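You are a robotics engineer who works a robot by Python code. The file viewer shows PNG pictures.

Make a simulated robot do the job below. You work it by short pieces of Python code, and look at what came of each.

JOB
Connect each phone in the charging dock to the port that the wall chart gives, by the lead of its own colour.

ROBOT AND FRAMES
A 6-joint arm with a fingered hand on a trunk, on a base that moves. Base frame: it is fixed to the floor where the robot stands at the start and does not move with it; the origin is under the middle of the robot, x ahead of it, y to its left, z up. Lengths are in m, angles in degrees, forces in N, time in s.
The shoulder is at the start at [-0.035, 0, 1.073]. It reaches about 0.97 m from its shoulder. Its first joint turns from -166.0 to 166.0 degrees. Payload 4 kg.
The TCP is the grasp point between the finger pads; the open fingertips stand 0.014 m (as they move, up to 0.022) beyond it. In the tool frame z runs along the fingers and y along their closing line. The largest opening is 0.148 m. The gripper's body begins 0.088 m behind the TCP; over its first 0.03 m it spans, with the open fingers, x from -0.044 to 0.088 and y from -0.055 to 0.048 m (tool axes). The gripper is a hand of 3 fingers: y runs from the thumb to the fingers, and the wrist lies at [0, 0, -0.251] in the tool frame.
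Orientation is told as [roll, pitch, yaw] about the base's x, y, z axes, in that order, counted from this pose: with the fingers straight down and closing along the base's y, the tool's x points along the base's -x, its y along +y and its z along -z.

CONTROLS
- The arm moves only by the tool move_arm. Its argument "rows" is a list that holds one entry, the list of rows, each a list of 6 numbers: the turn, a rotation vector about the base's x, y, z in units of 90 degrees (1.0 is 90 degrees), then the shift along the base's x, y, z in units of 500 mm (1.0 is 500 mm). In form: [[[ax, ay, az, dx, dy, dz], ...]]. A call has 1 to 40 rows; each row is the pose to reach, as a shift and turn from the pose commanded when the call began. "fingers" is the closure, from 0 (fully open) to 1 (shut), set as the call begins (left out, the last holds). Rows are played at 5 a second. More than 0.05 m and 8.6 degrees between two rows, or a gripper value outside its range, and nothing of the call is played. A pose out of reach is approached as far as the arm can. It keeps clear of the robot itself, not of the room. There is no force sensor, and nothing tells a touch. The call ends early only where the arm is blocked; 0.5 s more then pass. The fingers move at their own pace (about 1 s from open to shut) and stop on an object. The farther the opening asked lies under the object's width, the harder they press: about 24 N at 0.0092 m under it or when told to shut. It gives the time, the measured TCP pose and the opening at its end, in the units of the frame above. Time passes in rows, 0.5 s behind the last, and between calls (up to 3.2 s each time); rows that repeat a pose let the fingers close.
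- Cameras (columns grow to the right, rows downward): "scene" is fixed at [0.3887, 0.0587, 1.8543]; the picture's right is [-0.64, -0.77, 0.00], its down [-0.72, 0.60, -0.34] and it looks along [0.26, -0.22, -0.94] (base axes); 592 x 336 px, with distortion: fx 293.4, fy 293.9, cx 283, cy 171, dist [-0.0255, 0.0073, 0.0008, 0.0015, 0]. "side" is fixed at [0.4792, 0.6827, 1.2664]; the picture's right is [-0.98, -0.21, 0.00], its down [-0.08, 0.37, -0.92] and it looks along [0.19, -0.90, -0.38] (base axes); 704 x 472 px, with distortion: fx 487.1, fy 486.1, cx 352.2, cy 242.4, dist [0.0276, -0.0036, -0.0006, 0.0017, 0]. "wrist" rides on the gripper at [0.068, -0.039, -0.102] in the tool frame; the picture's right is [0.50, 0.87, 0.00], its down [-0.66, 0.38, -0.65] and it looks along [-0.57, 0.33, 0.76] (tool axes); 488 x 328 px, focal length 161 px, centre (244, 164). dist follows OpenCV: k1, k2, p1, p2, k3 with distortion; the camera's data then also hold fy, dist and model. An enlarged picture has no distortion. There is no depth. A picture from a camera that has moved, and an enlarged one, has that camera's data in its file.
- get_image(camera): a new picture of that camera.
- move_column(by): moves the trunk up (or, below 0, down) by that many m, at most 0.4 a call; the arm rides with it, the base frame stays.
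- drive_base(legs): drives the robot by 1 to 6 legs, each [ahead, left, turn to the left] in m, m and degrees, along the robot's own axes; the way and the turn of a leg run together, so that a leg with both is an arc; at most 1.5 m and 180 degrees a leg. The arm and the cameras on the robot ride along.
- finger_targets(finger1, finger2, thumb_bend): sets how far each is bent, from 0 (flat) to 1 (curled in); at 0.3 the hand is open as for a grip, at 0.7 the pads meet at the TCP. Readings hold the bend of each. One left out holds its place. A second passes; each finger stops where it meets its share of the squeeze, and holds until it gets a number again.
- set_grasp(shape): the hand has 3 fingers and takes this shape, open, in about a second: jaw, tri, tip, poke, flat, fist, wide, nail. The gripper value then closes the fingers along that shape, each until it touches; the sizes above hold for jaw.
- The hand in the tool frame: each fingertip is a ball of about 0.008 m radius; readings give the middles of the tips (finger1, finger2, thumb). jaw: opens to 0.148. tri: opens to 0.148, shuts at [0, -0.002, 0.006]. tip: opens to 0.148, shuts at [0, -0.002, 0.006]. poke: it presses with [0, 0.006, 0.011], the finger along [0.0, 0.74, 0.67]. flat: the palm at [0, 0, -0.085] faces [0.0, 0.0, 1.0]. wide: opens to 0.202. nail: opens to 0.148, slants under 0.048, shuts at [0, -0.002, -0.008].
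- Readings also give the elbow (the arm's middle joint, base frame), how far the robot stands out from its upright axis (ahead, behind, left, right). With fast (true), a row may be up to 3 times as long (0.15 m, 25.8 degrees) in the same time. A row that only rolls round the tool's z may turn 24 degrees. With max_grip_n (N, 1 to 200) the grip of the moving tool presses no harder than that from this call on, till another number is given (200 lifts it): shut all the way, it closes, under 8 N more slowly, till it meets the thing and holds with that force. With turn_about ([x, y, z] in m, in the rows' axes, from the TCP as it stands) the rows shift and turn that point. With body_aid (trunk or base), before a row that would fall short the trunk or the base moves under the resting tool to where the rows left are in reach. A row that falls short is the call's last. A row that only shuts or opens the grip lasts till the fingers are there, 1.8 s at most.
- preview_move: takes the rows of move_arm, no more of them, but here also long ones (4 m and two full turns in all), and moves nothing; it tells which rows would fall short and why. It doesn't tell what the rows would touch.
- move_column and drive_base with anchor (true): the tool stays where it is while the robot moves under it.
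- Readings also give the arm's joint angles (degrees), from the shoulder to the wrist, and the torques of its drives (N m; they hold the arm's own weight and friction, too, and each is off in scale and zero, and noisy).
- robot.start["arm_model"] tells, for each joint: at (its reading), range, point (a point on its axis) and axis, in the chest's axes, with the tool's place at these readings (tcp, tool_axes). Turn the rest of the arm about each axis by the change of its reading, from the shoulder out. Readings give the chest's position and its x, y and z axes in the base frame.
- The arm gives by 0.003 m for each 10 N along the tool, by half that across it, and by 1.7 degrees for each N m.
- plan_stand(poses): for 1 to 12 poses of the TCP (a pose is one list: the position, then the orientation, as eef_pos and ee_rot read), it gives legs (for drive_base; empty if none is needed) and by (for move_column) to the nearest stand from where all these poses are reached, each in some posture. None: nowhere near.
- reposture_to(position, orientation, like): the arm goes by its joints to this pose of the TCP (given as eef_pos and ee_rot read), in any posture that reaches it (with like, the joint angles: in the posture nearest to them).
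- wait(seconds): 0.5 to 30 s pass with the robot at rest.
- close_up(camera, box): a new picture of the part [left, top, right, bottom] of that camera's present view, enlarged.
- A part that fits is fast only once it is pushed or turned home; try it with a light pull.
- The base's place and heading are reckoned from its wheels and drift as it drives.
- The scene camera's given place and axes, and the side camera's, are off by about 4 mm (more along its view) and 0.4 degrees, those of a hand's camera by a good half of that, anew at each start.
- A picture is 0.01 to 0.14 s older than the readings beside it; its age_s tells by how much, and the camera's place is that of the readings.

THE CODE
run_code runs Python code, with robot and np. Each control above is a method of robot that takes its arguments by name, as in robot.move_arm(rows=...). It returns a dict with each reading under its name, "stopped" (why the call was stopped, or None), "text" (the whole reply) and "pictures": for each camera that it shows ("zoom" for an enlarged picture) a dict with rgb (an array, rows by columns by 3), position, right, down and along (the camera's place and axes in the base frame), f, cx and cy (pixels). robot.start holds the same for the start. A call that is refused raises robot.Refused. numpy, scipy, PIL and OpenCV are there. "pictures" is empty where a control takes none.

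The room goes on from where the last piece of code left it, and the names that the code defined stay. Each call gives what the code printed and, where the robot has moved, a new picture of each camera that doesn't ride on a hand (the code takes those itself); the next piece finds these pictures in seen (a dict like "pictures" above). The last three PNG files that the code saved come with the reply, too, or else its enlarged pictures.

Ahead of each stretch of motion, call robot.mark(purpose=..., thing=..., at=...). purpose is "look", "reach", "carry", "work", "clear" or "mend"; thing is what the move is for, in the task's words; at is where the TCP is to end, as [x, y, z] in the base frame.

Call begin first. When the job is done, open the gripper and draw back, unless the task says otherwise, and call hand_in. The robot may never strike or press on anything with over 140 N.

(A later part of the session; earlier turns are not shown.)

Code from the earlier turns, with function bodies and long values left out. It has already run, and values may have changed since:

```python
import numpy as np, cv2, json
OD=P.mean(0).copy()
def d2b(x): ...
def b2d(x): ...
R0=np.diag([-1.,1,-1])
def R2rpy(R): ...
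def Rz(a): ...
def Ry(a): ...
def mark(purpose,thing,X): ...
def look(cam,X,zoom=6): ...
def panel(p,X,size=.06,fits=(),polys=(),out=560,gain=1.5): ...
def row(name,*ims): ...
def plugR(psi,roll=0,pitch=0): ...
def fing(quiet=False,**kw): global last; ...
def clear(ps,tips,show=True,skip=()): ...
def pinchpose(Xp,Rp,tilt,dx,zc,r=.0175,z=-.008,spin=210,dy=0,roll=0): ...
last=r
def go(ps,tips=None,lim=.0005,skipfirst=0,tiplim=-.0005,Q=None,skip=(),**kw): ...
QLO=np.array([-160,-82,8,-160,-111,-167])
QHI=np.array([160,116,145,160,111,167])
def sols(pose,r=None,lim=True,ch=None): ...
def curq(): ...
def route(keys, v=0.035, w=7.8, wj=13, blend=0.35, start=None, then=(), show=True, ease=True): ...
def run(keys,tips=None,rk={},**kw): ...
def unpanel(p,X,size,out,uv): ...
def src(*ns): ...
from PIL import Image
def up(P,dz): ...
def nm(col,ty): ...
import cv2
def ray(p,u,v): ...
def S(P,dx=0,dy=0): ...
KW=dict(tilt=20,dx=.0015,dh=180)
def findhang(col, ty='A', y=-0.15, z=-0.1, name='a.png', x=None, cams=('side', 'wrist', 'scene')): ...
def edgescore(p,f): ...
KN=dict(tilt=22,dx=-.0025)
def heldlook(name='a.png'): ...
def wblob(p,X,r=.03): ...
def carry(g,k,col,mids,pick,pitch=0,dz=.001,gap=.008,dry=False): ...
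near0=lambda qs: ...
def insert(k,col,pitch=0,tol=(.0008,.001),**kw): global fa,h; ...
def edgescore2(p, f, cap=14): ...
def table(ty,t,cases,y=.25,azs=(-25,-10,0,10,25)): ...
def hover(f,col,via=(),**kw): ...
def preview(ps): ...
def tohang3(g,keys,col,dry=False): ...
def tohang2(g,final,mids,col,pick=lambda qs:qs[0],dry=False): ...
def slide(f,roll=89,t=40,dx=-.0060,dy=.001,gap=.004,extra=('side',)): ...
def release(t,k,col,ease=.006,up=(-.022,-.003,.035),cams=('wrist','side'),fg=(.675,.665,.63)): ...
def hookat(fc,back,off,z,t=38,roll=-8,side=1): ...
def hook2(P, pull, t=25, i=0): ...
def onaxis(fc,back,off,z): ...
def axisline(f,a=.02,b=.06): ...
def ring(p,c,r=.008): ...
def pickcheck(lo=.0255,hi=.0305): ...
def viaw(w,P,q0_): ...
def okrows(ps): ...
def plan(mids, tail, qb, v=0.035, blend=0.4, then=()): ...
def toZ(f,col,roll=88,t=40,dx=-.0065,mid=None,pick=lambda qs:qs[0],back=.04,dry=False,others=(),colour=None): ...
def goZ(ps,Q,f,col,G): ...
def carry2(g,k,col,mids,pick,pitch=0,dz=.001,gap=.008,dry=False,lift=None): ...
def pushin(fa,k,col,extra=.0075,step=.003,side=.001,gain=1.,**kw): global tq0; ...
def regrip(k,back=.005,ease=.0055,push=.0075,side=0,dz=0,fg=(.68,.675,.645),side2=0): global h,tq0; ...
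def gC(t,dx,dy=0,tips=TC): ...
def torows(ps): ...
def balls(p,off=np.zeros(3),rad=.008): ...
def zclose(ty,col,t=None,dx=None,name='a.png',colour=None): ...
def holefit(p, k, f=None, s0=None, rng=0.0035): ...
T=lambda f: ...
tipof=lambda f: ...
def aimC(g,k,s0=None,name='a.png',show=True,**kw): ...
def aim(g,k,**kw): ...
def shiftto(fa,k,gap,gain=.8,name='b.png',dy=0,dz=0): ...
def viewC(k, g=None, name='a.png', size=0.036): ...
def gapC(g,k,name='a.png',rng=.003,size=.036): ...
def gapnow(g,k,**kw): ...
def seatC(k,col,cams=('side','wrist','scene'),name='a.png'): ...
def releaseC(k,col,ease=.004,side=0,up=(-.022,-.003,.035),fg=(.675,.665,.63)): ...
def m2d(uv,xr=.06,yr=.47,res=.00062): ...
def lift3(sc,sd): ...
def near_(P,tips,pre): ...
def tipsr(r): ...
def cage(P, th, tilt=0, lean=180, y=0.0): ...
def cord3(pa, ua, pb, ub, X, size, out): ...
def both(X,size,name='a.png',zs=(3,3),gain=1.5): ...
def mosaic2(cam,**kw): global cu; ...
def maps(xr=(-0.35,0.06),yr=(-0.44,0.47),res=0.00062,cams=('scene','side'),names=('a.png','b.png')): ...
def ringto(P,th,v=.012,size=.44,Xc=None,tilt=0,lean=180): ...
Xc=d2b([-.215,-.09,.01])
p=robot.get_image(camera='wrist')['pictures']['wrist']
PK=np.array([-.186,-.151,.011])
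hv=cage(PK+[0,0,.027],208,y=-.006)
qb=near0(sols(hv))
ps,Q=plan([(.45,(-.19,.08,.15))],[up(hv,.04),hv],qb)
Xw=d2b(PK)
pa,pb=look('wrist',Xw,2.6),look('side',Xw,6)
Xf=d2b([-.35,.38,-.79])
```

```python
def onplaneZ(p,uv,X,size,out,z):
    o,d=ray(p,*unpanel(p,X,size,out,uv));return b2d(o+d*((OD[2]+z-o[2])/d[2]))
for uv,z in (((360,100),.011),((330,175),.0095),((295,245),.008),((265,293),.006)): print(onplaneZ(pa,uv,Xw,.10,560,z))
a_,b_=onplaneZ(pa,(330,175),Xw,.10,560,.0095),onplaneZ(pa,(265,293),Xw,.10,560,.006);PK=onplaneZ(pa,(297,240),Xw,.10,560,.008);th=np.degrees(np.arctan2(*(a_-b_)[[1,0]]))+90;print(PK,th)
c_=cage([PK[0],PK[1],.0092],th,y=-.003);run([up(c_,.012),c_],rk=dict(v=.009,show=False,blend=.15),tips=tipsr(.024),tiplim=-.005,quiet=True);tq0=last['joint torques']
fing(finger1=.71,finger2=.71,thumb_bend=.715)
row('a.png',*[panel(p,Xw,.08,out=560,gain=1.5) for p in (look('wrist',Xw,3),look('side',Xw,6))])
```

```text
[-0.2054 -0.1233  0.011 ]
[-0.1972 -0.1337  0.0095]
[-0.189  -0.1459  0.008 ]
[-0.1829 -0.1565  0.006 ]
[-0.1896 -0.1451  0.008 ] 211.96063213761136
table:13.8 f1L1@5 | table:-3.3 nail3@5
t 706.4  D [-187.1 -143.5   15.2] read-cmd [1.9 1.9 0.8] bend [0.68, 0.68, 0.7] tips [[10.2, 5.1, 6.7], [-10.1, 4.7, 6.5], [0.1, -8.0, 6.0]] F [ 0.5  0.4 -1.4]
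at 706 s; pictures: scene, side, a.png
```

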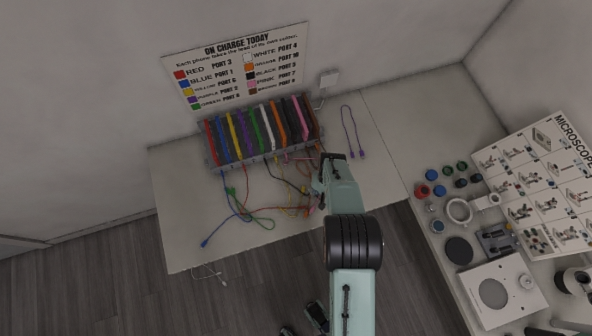

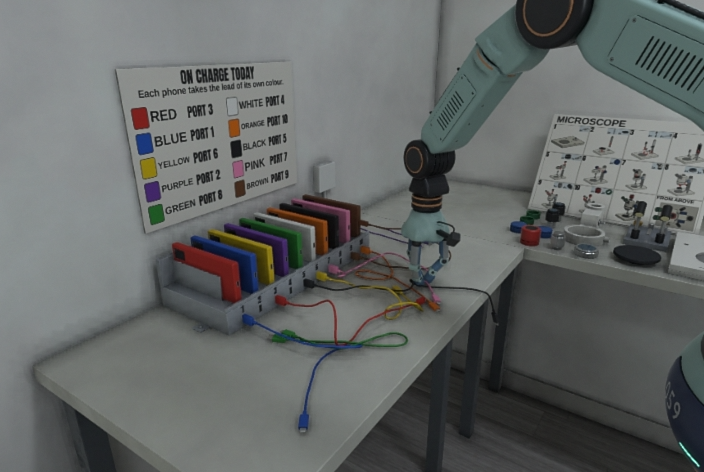

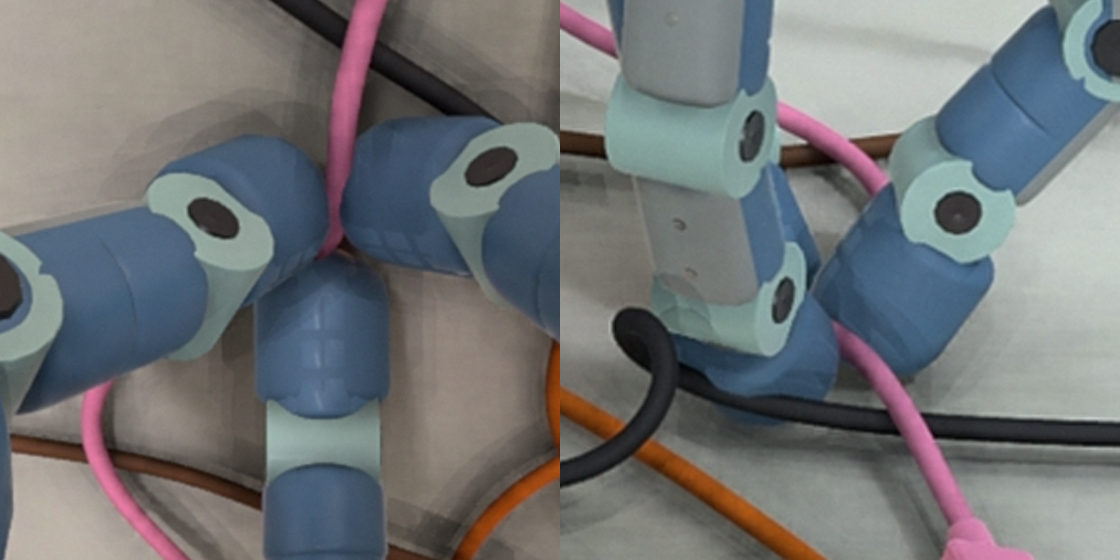

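```python
ks=[cage((-.19,-.145,.05),212),cage((-.215,-.125,.11),225),cage((-.275,-.07,.115),250),cage((-.312,-.04,.06),265),cage((-.325,-.035,.018),265)]
print([round(np.linalg.norm(b2d(k_[0])-[-.012,-.063,.024]),3) for k_ in ks]);ps,Q=route(ks,v=.02,blend=.3);print(okrows(ps))
mark('carry',nm('pink','C'),ks[-1][0]);go(ps,Q=Q,tiplim=-.004,skipfirst=1)
Xc=d2b([-.34,-.04,-.03]);both(Xc,.18,zs=(1.5,4),name='c.png');maps(cams=('side',))
```

```text
[np.float64(0.199), np.float64(0.231), np.float64(0.28), np.float64(0.304), np.float64(0.314)]
rows 18 keys [[6, 38, -55], [6, 41, -55], [6, 43, -67], [6, 35, -89], [8, 23, -103], [11, 17, -106]] later []
True
table:20.6 f2L1@16 | table:11.5 nail2@16
t 710.4  D [-325.  -35.   24.] read-cmd [ 1.8 -0.4  1.7] bend [0.68, 0.68, 0.7] tips [[10.2, 5.1, 6.7], [-9.2, 5.1, 7.0], [0.1, -8.0, 6.0]] F [ 0.4  0.2 11.2]
at 711 s; pictures: scene, side, c.png, a.png
```

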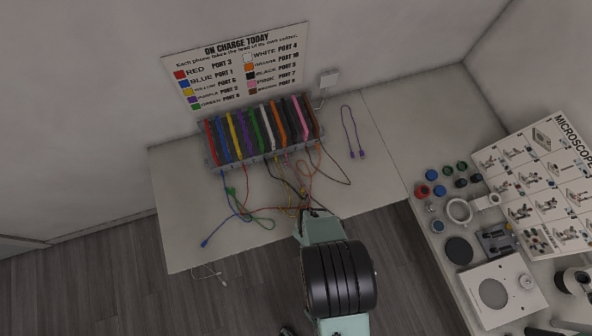

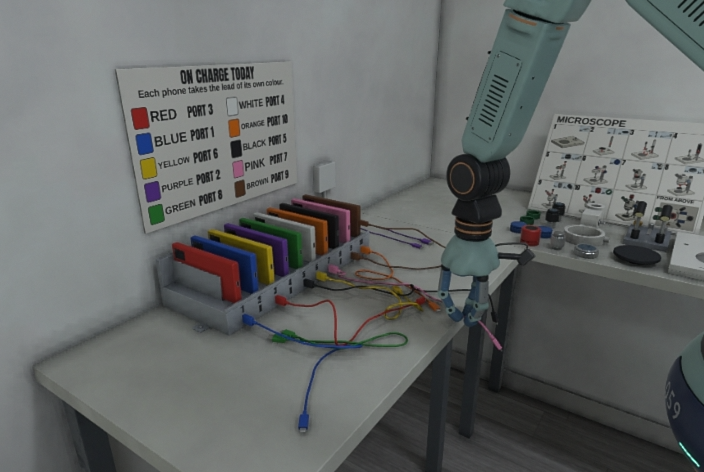

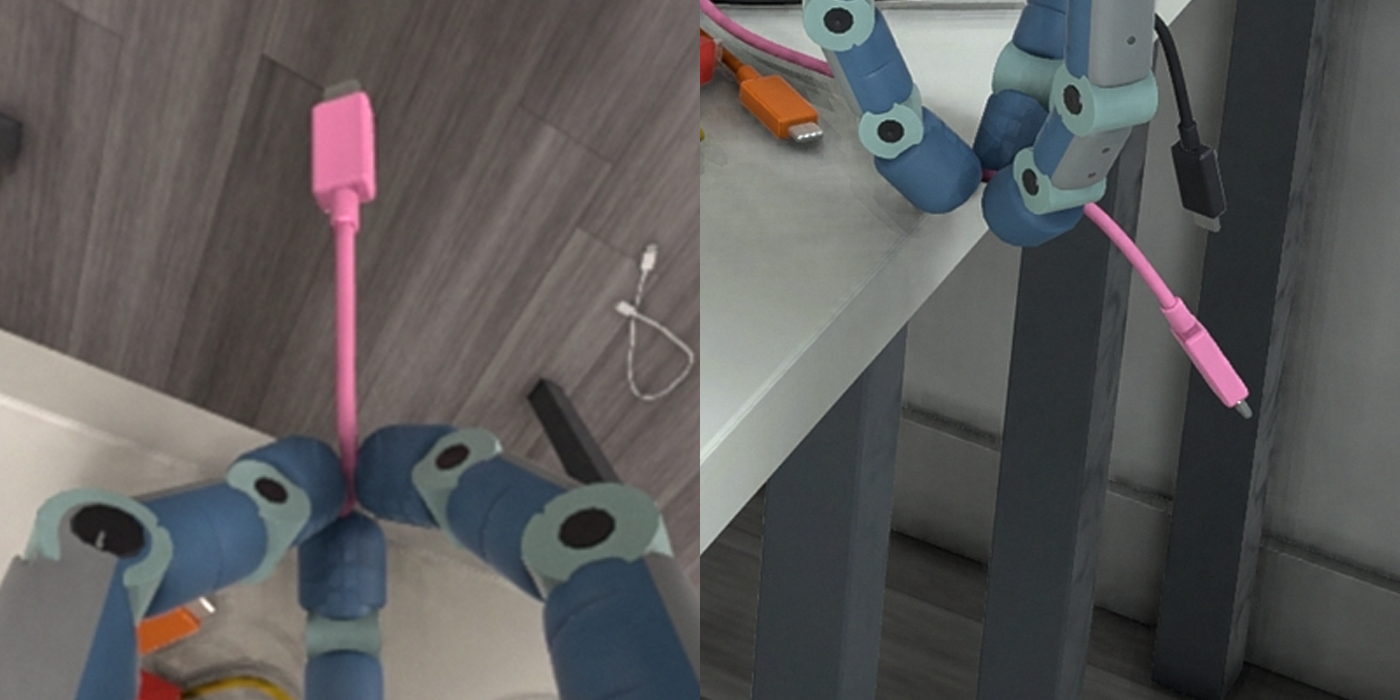

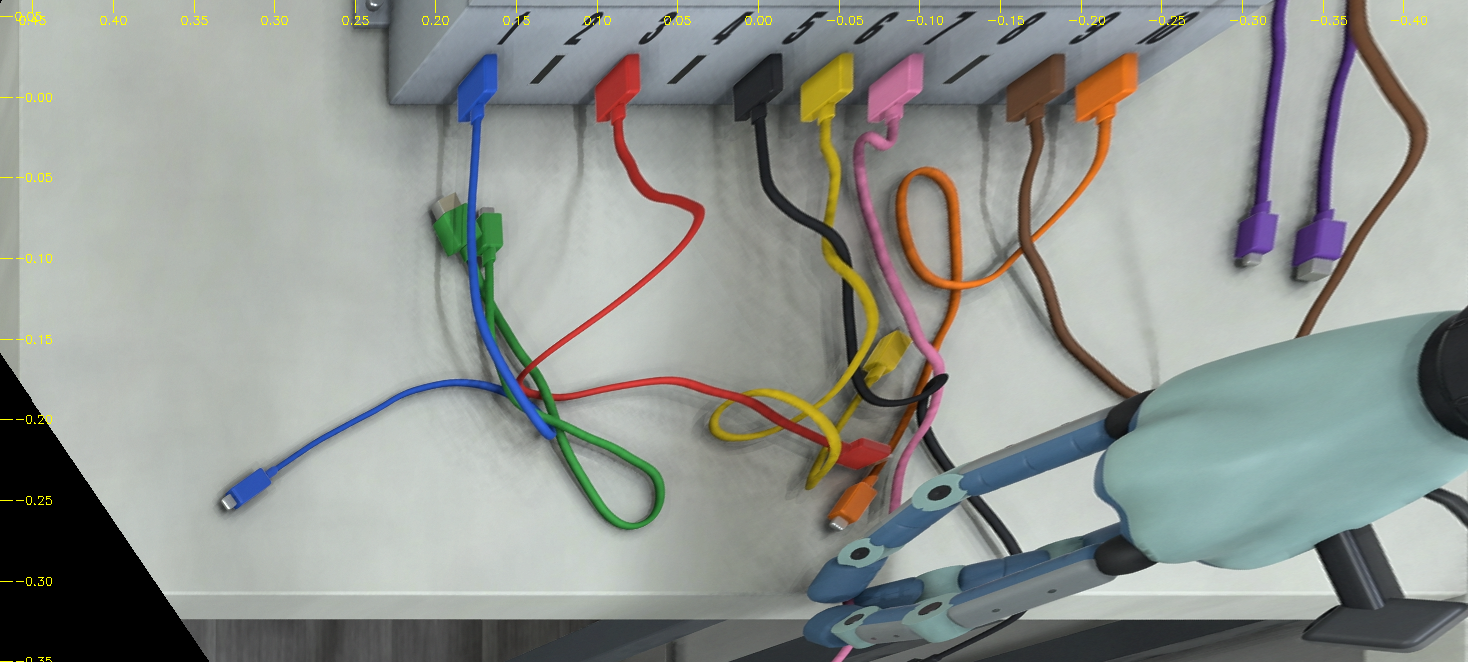

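```python
ks=[cage((-.355,-.035,.0),265)];mark('carry',nm('pink','C'),ks[-1][0]);run(ks,rk=dict(v=.012,show=False))
mark('clear',nm('pink','C'),cage((-.37,-.02,.08),260)[0]);fing(finger1=.60,finger2=.60,thumb_bend=.59,quiet=True)
run([cage((-.36,-.035,.03),265),cage((-.39,0,.085),255)],rk=dict(v=.018,show=False,blend=.2))
Xh=findhang('pink','C',-.04,-.11,name='c.png');maps()
```

```text
table:13.5 f2L1@2 | table:12.1 f2L2@0
t 712.0  D [-355.  -35.    6.] read-cmd [ 0.9 -0.3  0.9] bend [0.68, 0.68, 0.7] tips [[10.2, 5.1, 6.7], [-9.2, 5.1, 7.0], [0.1, -8.0, 6.0]] F [ 2.2  1.7 10.9]
table:13.2 f2L1@0 | table:13.6 f2L2@0
t 715.1  D [-390.   -0.   91.] read-cmd [0.9 1.6 1.6] bend [0.6, 0.6, 0.59] tips [[23.4, 13.2, 5.4], [-22.6, 13.1, 6.2], [0.3, -28.7, 5.5]] F [ 0.4 -0.4 18.7]
at [-339.  -49. -103.] score 0.009 3
at 715 s; pictures: scene, side, c.png, a.png, b.png
```

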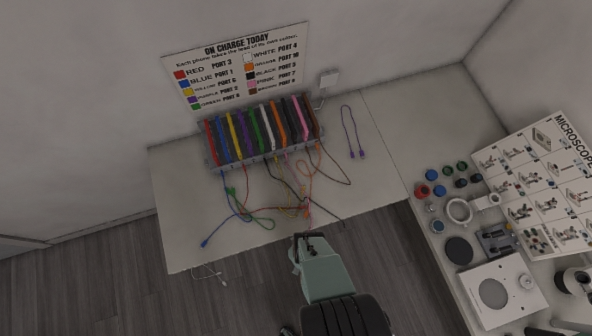

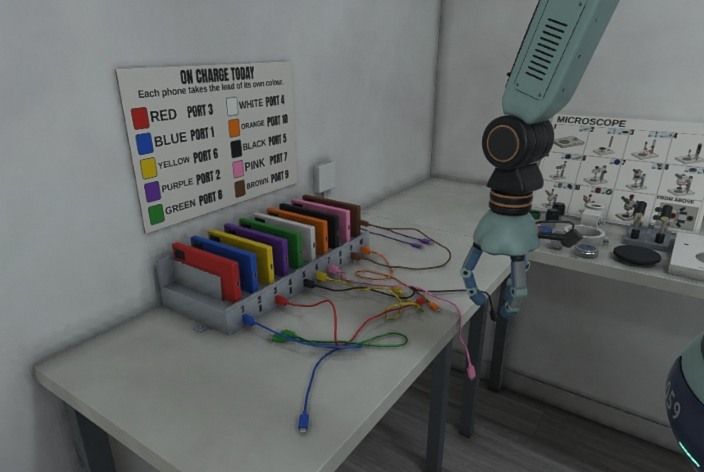

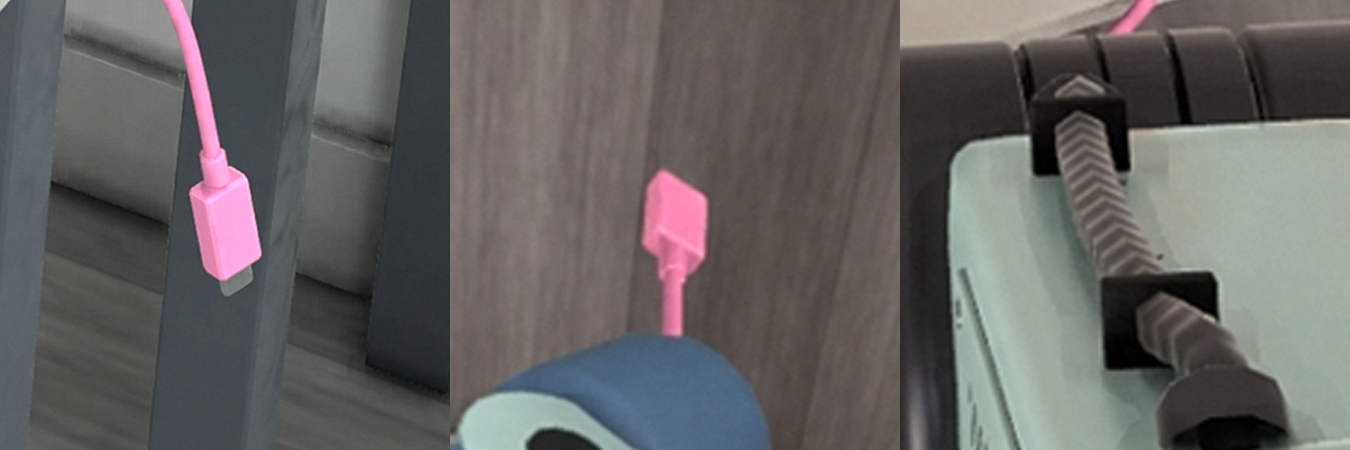

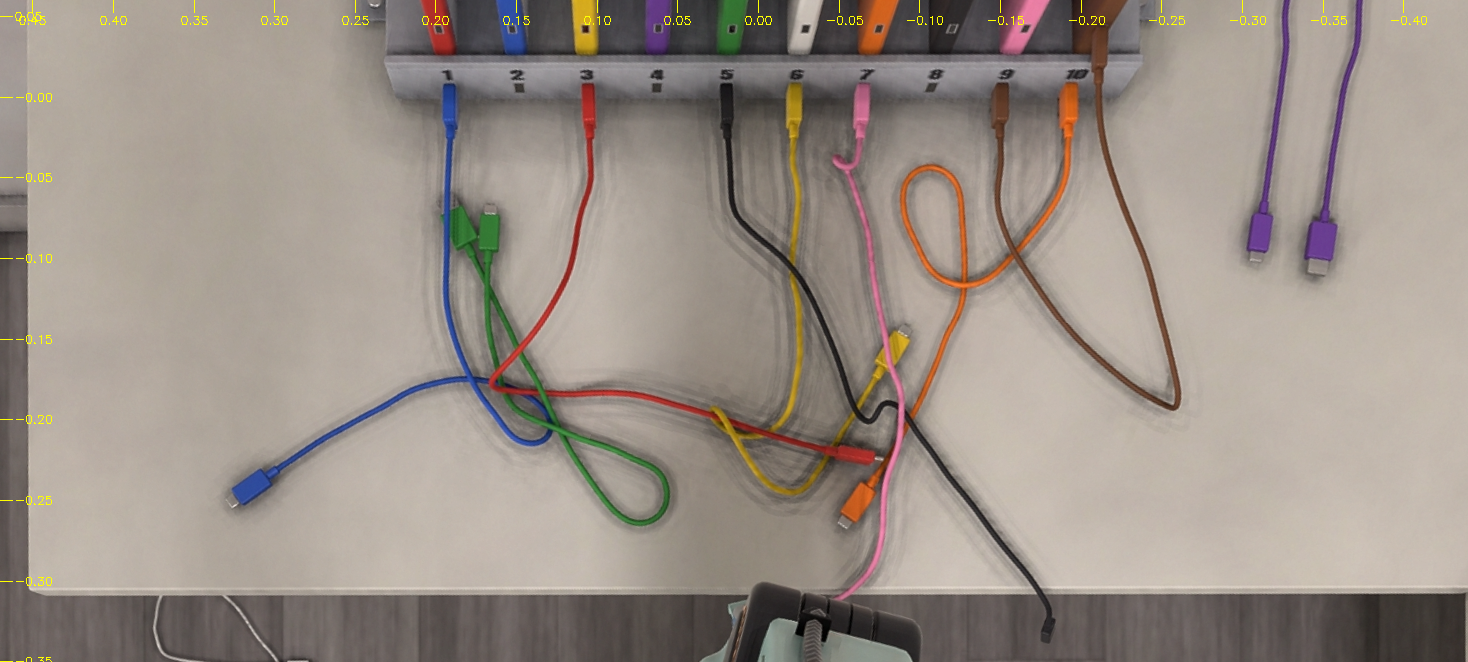

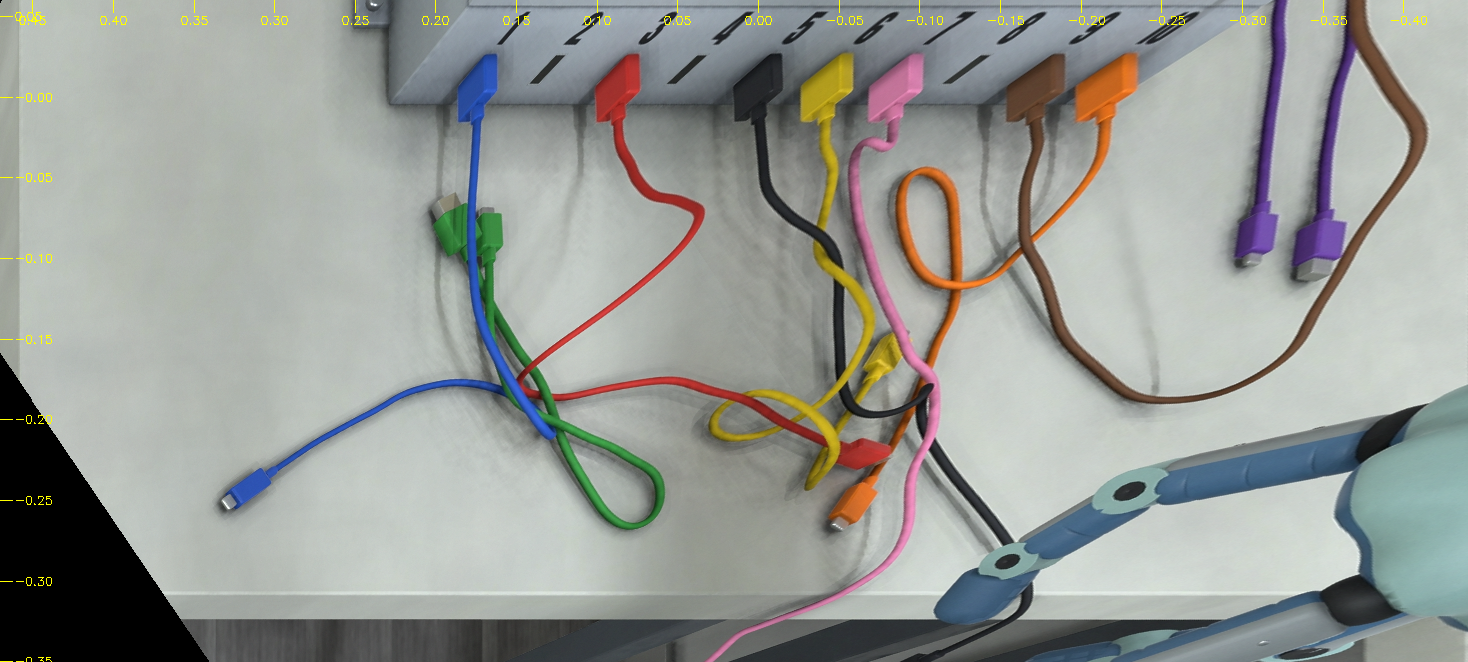

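```python
print(OD,last.keys());print(last['text'][:1500])
pf=look('scene',Xf,6);X=d2b([-.33,.45,-.79]);pf=look('scene',X,5);row('a.png',panel(pf,X,.3,out=900,gain=1.8),panel(look('wrist',X,4),X,.4,out=900,gain=1.8))
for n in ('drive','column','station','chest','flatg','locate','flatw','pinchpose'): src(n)
```

```text
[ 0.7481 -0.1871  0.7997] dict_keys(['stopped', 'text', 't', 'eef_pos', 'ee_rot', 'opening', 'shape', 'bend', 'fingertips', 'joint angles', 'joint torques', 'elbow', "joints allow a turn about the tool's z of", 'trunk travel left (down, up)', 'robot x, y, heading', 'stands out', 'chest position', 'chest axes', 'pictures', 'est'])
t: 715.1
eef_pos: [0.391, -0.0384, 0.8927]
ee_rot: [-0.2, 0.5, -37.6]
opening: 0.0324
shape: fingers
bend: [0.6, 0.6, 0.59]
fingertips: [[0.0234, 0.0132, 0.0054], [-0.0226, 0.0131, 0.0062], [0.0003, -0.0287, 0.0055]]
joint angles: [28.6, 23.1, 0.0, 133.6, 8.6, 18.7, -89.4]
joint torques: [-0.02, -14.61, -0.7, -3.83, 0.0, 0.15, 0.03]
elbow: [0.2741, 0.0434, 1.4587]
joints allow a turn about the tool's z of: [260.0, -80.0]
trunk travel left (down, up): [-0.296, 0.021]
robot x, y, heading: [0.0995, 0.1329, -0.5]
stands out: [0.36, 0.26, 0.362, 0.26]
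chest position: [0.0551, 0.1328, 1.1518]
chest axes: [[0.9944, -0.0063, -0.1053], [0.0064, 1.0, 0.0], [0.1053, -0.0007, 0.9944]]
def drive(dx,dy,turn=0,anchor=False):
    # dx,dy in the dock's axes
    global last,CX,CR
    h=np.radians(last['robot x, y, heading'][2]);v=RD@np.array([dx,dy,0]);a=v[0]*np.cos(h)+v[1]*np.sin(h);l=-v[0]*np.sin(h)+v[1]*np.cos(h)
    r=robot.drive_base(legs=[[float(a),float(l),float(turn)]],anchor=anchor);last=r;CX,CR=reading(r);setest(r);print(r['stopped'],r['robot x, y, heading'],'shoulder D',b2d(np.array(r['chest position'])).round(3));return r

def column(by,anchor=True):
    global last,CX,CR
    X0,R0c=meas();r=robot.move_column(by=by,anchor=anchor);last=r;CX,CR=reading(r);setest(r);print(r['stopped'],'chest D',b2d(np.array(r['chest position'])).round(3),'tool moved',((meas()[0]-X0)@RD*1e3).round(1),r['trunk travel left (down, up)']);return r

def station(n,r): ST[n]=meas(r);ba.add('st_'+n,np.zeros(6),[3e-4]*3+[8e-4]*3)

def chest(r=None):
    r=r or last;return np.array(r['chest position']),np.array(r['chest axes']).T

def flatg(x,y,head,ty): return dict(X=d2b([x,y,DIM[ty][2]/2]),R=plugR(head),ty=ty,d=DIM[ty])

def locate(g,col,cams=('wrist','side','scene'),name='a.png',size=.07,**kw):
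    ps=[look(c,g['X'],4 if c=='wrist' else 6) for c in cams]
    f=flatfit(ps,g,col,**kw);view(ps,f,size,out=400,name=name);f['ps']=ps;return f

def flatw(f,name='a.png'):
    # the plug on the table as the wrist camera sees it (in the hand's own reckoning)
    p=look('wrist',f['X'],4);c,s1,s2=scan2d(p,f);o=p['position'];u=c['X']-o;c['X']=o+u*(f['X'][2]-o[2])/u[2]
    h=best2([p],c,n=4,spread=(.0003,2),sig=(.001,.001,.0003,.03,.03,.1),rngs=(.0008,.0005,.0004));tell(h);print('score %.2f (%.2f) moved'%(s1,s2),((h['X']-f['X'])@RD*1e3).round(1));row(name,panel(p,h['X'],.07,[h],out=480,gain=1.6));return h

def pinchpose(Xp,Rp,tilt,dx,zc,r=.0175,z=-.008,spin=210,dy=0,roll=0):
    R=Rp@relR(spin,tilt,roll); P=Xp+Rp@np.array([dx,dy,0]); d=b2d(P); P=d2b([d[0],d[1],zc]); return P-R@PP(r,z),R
at 715 s; pictures: a.png
```

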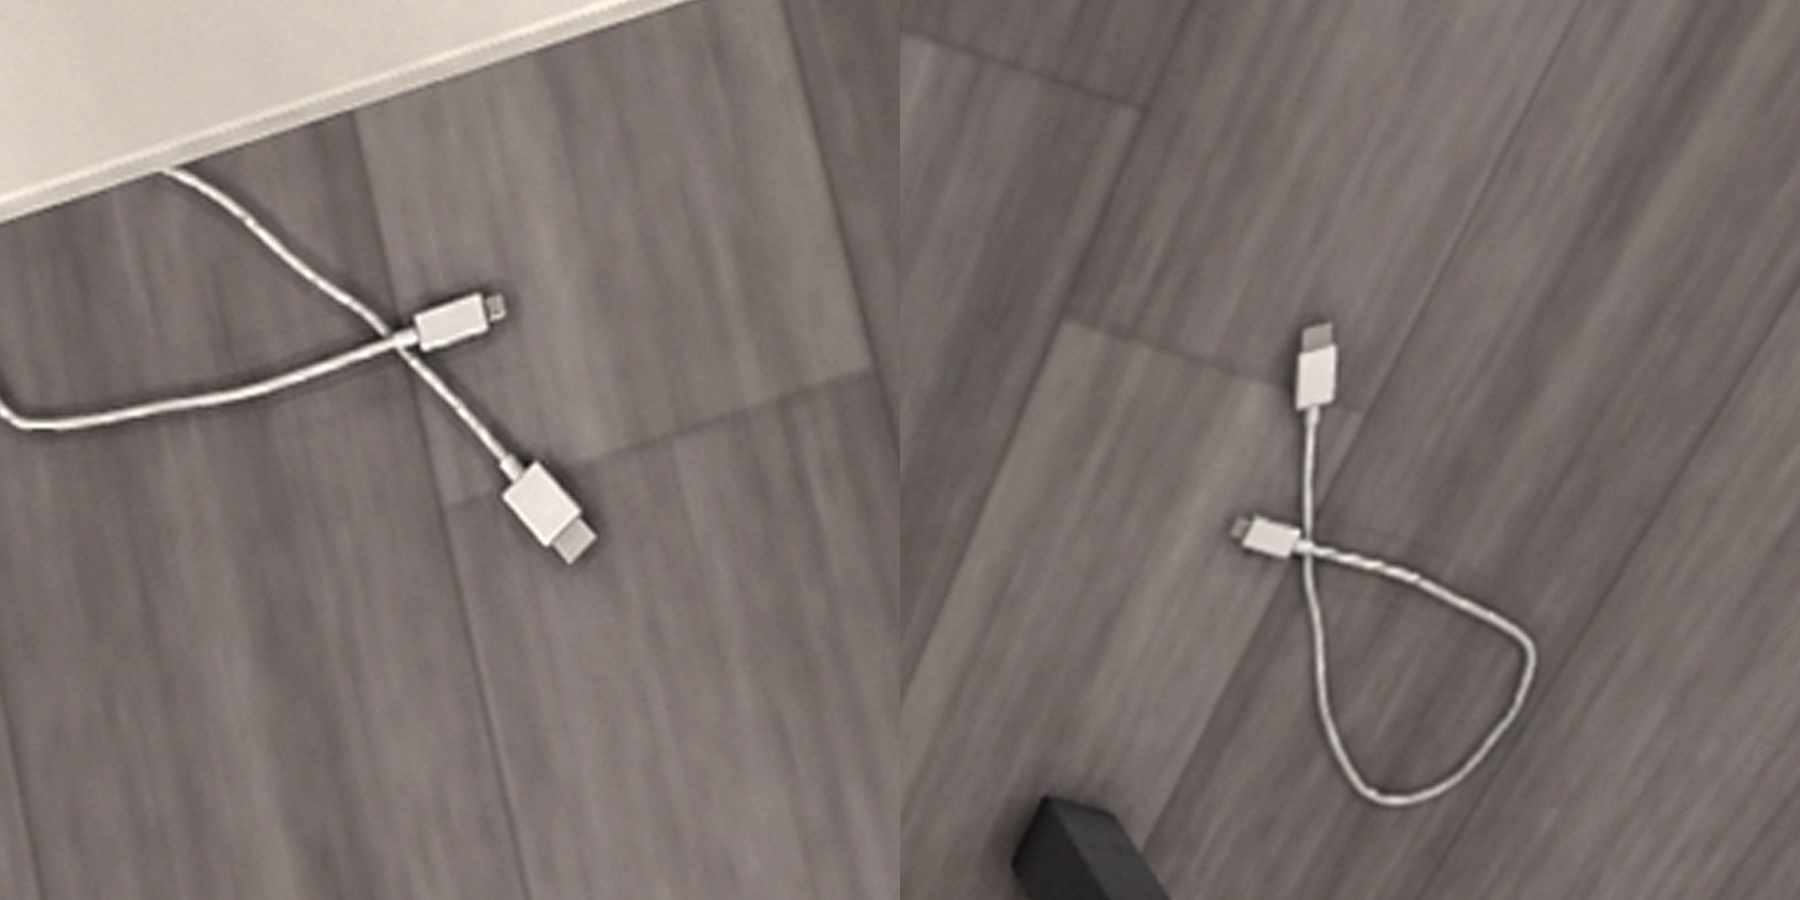

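```python
FL=-OD[2]
pA=onplaneZ(pf,(543,504),X,.3,900,FL+.007);tA=onplaneZ(pf,(574,543),X,.3,900,FL+.005);pC=onplaneZ(pf,(452,321),X,.3,900,FL+.006);hA=np.degrees(np.arctan2(*(tA-pA)[[1,0]]));print(pA,pC,hA,d2b(pA))
pw=look('wrist',X,4);print(onplaneZ(pw,(416,377),X,.4,900,FL+.007),onplaneZ(pw,(370,538),X,.4,900,FL+.006),'leg',onplaneZ(pw,(147,797),X,.4,900,FL),onplaneZ(pw,(113,862),X,.4,900,FL),onplaneZ(pw,(215,812),X,.4,900,FL))
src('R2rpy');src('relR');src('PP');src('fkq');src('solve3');print(QLO,QHI)
def fpick(zc,tilt,dx,dh,P=None,hd=None): 
    P=pA if P is None else P;hd=hA if hd is None else hd
    return pinchpose(d2b(P)+plugR(hd)@np.array([dx,0,0]),plugR(hd+dh),tilt,0,FL+zc,r=.0225)
for K in (KN,KW):
    P=fpick(.0074,K['tilt'],K['dx'],K.get('dh',0));print('wrist',b2d(P[0]-P[1][:,2]*.251))
    r=robot.plan_stand(poses=[[*map(float,P[0]),*map(float,R2rpy(P[1]))],[*map(float,P[0]+[0,0,.08]),*map(float,R2rpy(P[1]))]]);print(r['text'][:500])
```

```text
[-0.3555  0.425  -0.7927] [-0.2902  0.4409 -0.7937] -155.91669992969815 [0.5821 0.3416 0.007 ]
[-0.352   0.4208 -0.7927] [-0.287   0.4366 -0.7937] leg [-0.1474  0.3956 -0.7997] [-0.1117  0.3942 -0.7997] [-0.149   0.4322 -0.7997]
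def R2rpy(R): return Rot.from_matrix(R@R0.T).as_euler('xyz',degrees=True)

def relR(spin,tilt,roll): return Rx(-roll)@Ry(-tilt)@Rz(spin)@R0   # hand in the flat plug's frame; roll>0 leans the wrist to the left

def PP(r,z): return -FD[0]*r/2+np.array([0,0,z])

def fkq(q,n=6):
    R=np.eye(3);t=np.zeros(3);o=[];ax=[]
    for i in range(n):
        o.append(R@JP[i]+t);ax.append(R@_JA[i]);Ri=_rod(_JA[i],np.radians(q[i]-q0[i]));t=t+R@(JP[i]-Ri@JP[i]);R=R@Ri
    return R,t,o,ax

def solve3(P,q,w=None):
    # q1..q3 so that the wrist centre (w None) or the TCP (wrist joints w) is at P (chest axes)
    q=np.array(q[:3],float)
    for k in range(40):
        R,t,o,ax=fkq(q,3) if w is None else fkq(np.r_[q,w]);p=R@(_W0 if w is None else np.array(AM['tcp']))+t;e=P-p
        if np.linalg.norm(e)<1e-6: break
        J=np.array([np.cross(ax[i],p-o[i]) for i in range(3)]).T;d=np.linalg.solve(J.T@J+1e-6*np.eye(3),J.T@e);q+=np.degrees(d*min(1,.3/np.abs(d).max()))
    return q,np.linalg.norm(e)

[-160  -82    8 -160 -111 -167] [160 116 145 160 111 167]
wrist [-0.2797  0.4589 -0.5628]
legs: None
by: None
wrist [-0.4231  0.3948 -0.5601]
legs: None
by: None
at 715 s; pictures: scene, side, 2044_zoom.png
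```

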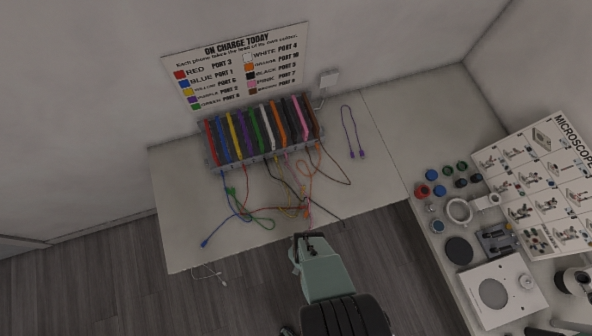

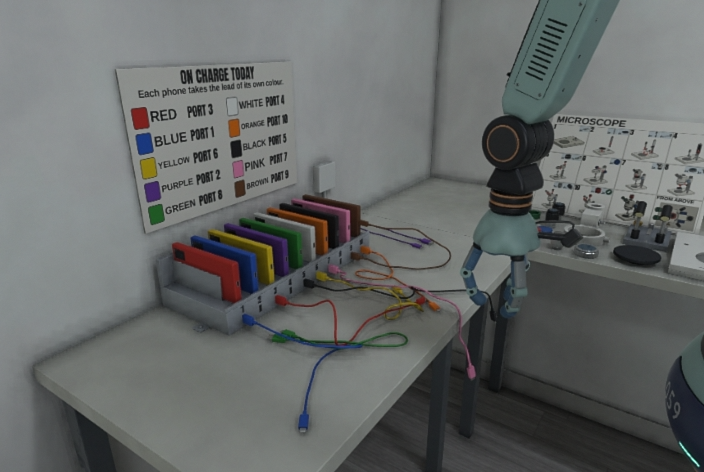

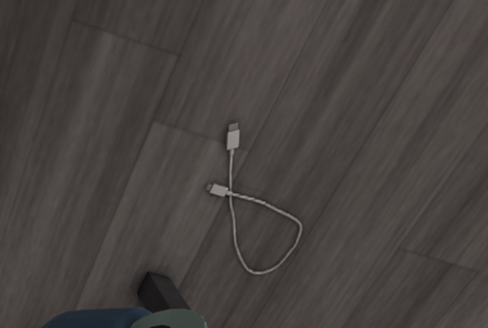

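```python
s0=robot.start;print({k:s0[k] for k in ('chest position','chest axes','trunk travel left (down, up)','stands out','elbow')});print(s0['arm_model'])
def stand(P,R):
    r=robot.plan_stand(poses=[[*map(float,P),*map(float,R2rpy(R))]]);return r.get('legs'),r.get('by')
for z in (.3,.2,.12,.08,.05,.03,.015):
    print(z,[stand(np.array([.58,.34,z]),Rz(20)@Ry(t)@Rz(180)@R0) for t in (0,-15,-30)])
Image.new('RGB',(8,8)).save('a.png')
```

```text
{'chest position': [-0.065, 0.0013, 1.0785], 'chest axes': [[0.9857, 0.0, -0.1686], [0.0, 1.0, 0.0], [0.1686, 0.0, 0.9857]], 'trunk travel left (down, up)': [-0.225, 0.092], 'stands out': [0.421, 0.302, 0.362, 0.26], 'elbow': [-0.0032, 0.0069, 1.4463]}
{'at': [12.81, -10.42, 0.0, 96.15, 2.15, 84.78, -102.83], 'range': [[-164.0, 164.0], [-84.0, 118.0], [0.0, 0.0], [2.0, 147.0], [-164.0, 164.0], [-115.0, 115.0], [-172.0, 172.0]], 'point': [[0.03, 0.0, -0.1675], [0.03, 0.0, 0.0], [0.0102, 0.0045, 0.1105], [0.0004, 0.0067, 0.3751], [0.1052, -0.0171, 0.4212], [0.3337, -0.0691, 0.4387], [0.3456, -0.0691, 0.3697]], 'axis': [[0.0, 0.0, -1.0], [0.2218, 0.9751, 0.0], [0.0, 0.0, 0.0], [0.2218, 0.9751, 0.0], [0.9724, -0.2212, 0.0744], [0.2189, 0.975, 0.0374], [0.1689, -0.0001, -0.9856]], 'slides': [False, False, False, False, False, False, False], 'tcp': [0.3761, -0.0691, 0.1916], 'tool_axes': [[-0.9856, 0.0001, -0.1689], [0.0001, 1.0, -0.0001], [0.1689, -0.0001, -0.9856]]}
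0.3 [([[0.15, 0.0, 0.0]], -0.2), ([[0.075, 0.0, 0.0]], -0.2), ([[0.075, 0.0, 0.0]], -0.2)]
0.2 [([[0.225, 0.15, 0.0]], -0.2), ([[0.225, 0.0, 0.0]], -0.2), ([[0.15, 0.15, 0.0]], -0.2)]
0.12 [([[0.375, 0.0, 0.0]], -0.2), ([[0.225, 0.15, 0.0], [0.0, 0.0, 15.0]], -0.2), ([[0.15, 0.15, 0.0]], -0.2)]
0.08 [(None, None), (None, None), (None, None)]
0.05 [(None, None), (None, None), (None, None)]
0.03 [(None, None), (None, None), (None, None)]
0.015 [(None, None), (None, None), (None, None)]
at 715 s; pictures: scene, side, a.png
```

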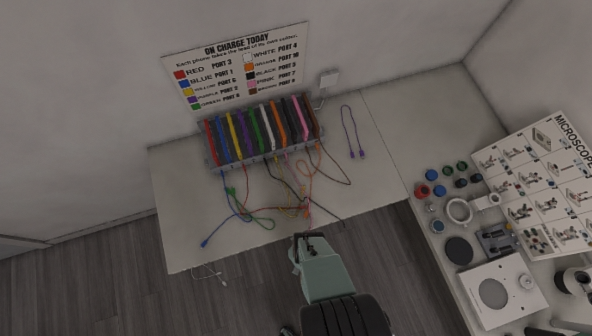

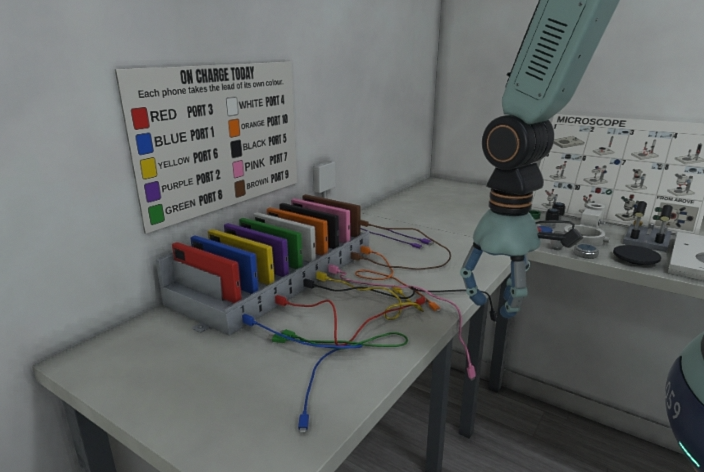

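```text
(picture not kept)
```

```python
Gc=lift3([(510,403),(530,415),(555,423),(590,437),(620,448),(650,462)],[(497,390),(512,408),(545,421),(590,441),(625,456),(652,470),(662,495)])
PG=np.array([-.2125,.098,.006]);hv=cage(PG+[0,0,.03],160,y=-.004);qa=curq();qb=near0(sols(hv))
ps,Q=plan([(.45,(-.30,.06,.10))],[up(hv,.025),hv],qb);clear(ps,tipsr(.024))
mark('reach','green lead',cage(PG,160,y=-.004)[0]);fing(finger1=.63,finger2=.63,thumb_bend=.62,quiet=True);go(ps,Q=Q,tips=tipsr(.024))
Xw=d2b(PG);pa,pb=look('wrist',Xw,2.4),look('side',Xw,6);row('a.png',*[panel(p,Xw,.10,out=700,gain=1.6) for p in (pa,pb)])
```

```text
[-190, 154, 4] z range [4. 5.] | [-197, 141, 5] z range [5. 6.] | [-202, 126, 4] z range [3. 5.] | [-211, 104, 3] z range [2. 4.] | [-217, 86, 2] z range [1. 2.] | [-226, 67, 2] z range [1. 2.] | rows 15 variant 0 7.8 from [ 10.  17. -91.] to [ 3. 33. 24.] twist (95, 95) q3 134.0
table:23.5 nail3@14
table:23.5 nail3@14
t 719.4  D [-208.7   96.6   42. ] read-cmd [2.8 1.6 0.7] bend [0.63, 0.63, 0.62] tips [[17.8, 9.8, 6.0], [-18.7, 10.6, 5.9], [-0.1, -23.1, 6.0]] F [-0.3 -0.2  2.4]
at 719 s; pictures: scene, side, a.png
```

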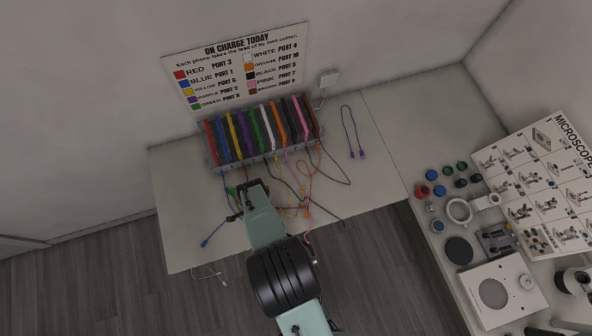

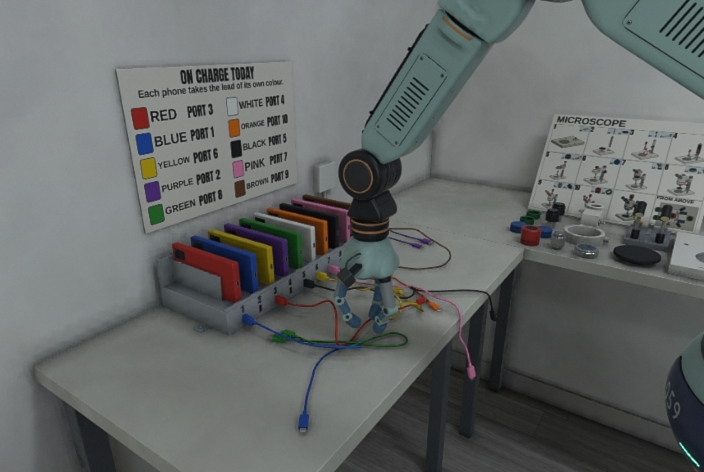

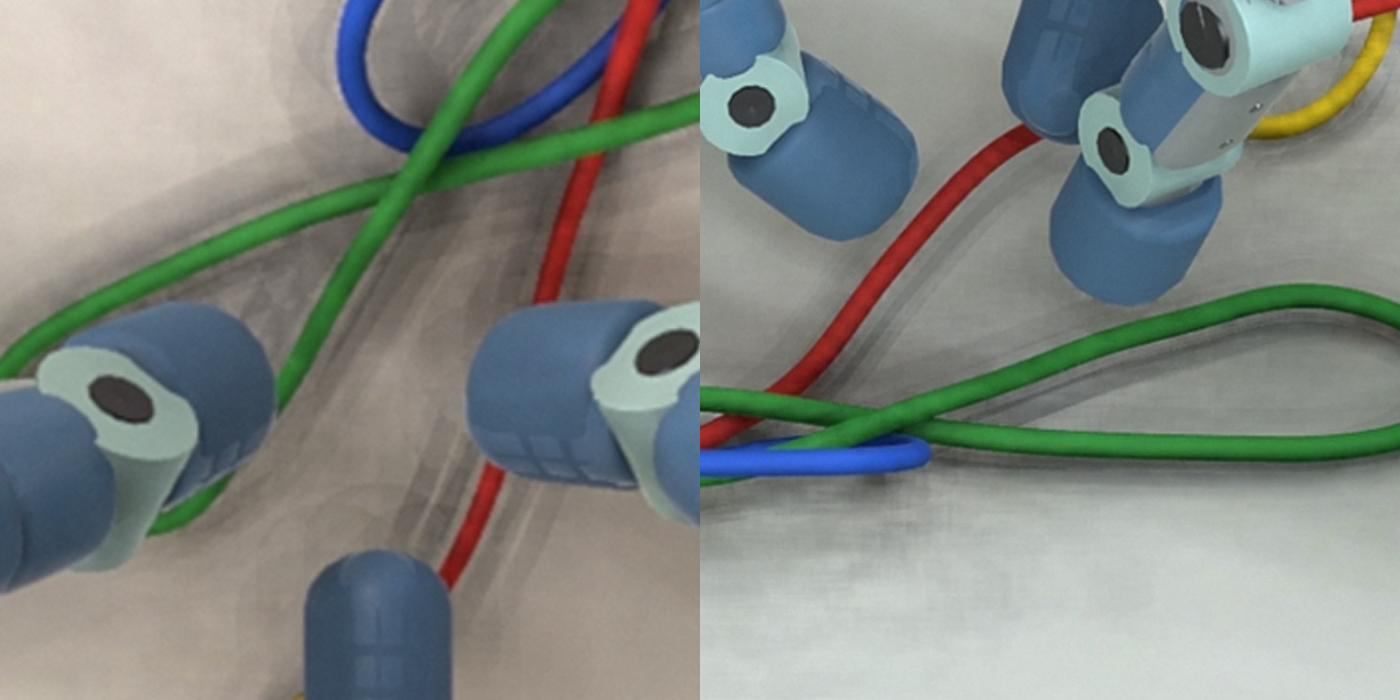

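```python
a_,b_=onplaneZ(pa,(385,215),Xw,.10,700,.006),onplaneZ(pa,(285,390),Xw,.10,700,.004);PG=onplaneZ(pa,(325,315),Xw,.10,700,.005);th=np.degrees(np.arctan2(*(a_-b_)[[1,0]]))+90;print(a_,b_,PG,th)
c_=cage([PG[0],PG[1],.0078],th,y=-.004);run([up(c_,.012),c_],rk=dict(v=.009,show=False,blend=.15),tips=tipsr(.022),tiplim=-.007,quiet=True);tq0=last['joint torques']
fing(finger1=.72,finger2=.72,thumb_bend=.725);run([up(c_,.015)],rk=dict(v=.009,show=False),tiplim=-.007)
row('a.png',*[panel(p,Xw,.08,out=560,gain=1.5) for p in (look('wrist',Xw,3),look('side',Xw,6))])
```

```text
[-0.2111  0.1183  0.006 ] [-0.2209  0.0887  0.004 ] [-0.2167  0.1023  0.005 ] 161.70376829977891
table:12.1 f1L1@4 | table:-4.7 nail3@4
t 721.5  D [-213.   101.    13.8] read-cmd [0.9 2.7 3. ] bend [0.7, 0.7, 0.7] tips [[7.5, 3.8, 7.1], [-7.5, 5.3, 6.2], [0.2, -8.8, 5.9]] F [-1.6  1.   2.1]
table:13.3 f1L1@0 | table:-1.7 nail1@0
t 722.6  D [-213.   101.    28.8] read-cmd [2.  0.5 1.3] bend [0.7, 0.7, 0.7] tips [[7.5, 3.8, 7.1], [-7.5, 5.3, 6.2], [0.0, -8.1, 6.7]] F [ 1.3 -0.3 -4.5]
at 723 s; pictures: scene, side, a.png
```

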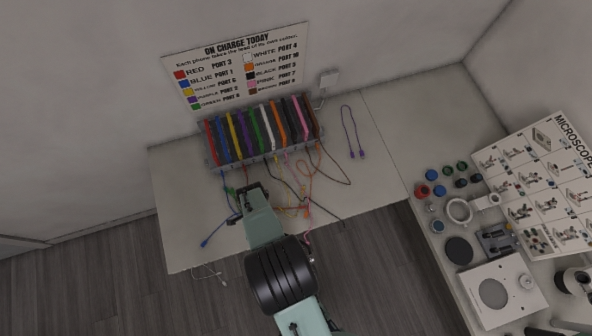

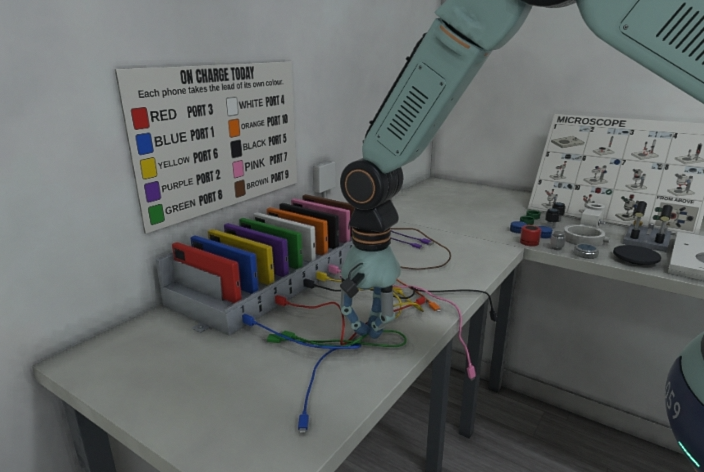

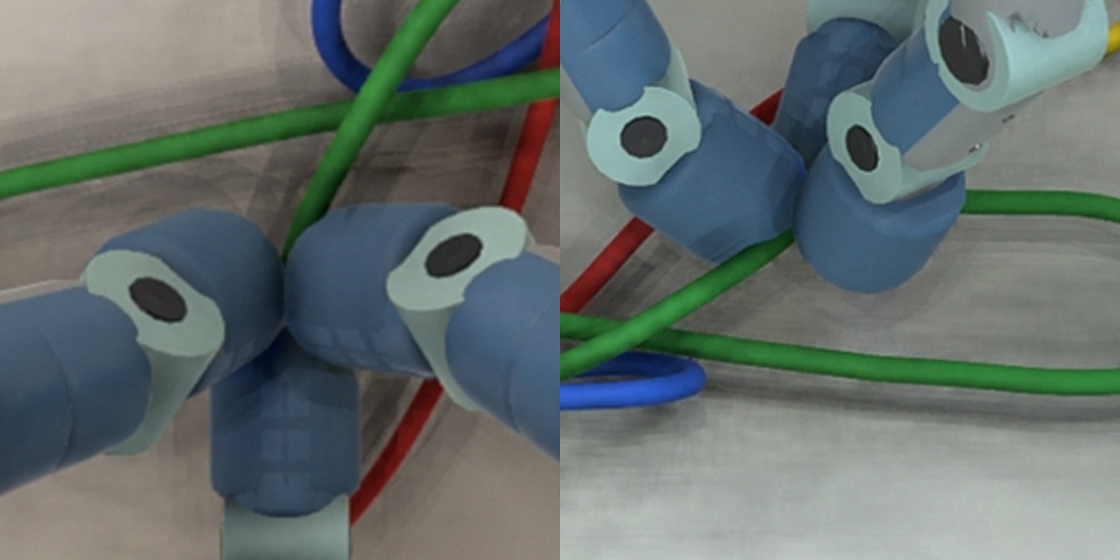

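```python
ks=[cage((-.205,.12,.06),160),cage((-.17,.155,.125),165),cage((-.16,.15,.185),170)];mark('work','green lead',ks[-1][0]);run(ks,rk=dict(v=.016,show=False,blend=.3))
def views(Xc,size,zs=(2.2,2.6),cams=('side','scene'),name='a.png'):
    Xc=d2b(Xc);row(name,*[panel(look(c,Xc,z),Xc,size,out=760,gain=1.5) for c,z in zip(cams,zs)])
views([-.16,.14,.07],.3,cams=('side','wrist'),zs=(2,1.3))
```

```text
table:27.8 f1L1@0 | table:12.8 nail1@0
t 725.7  D [-160.  150.  191.] read-cmd [2.4 1.  1.4] bend [0.7, 0.7, 0.7] tips [[7.2, 4.6, 6.1], [-7.0, 4.2, 6.4], [0.0, -8.1, 6.7]] F [ 0.9 -0.1 -6.2]
at 726 s; pictures: scene, side, a.png
```

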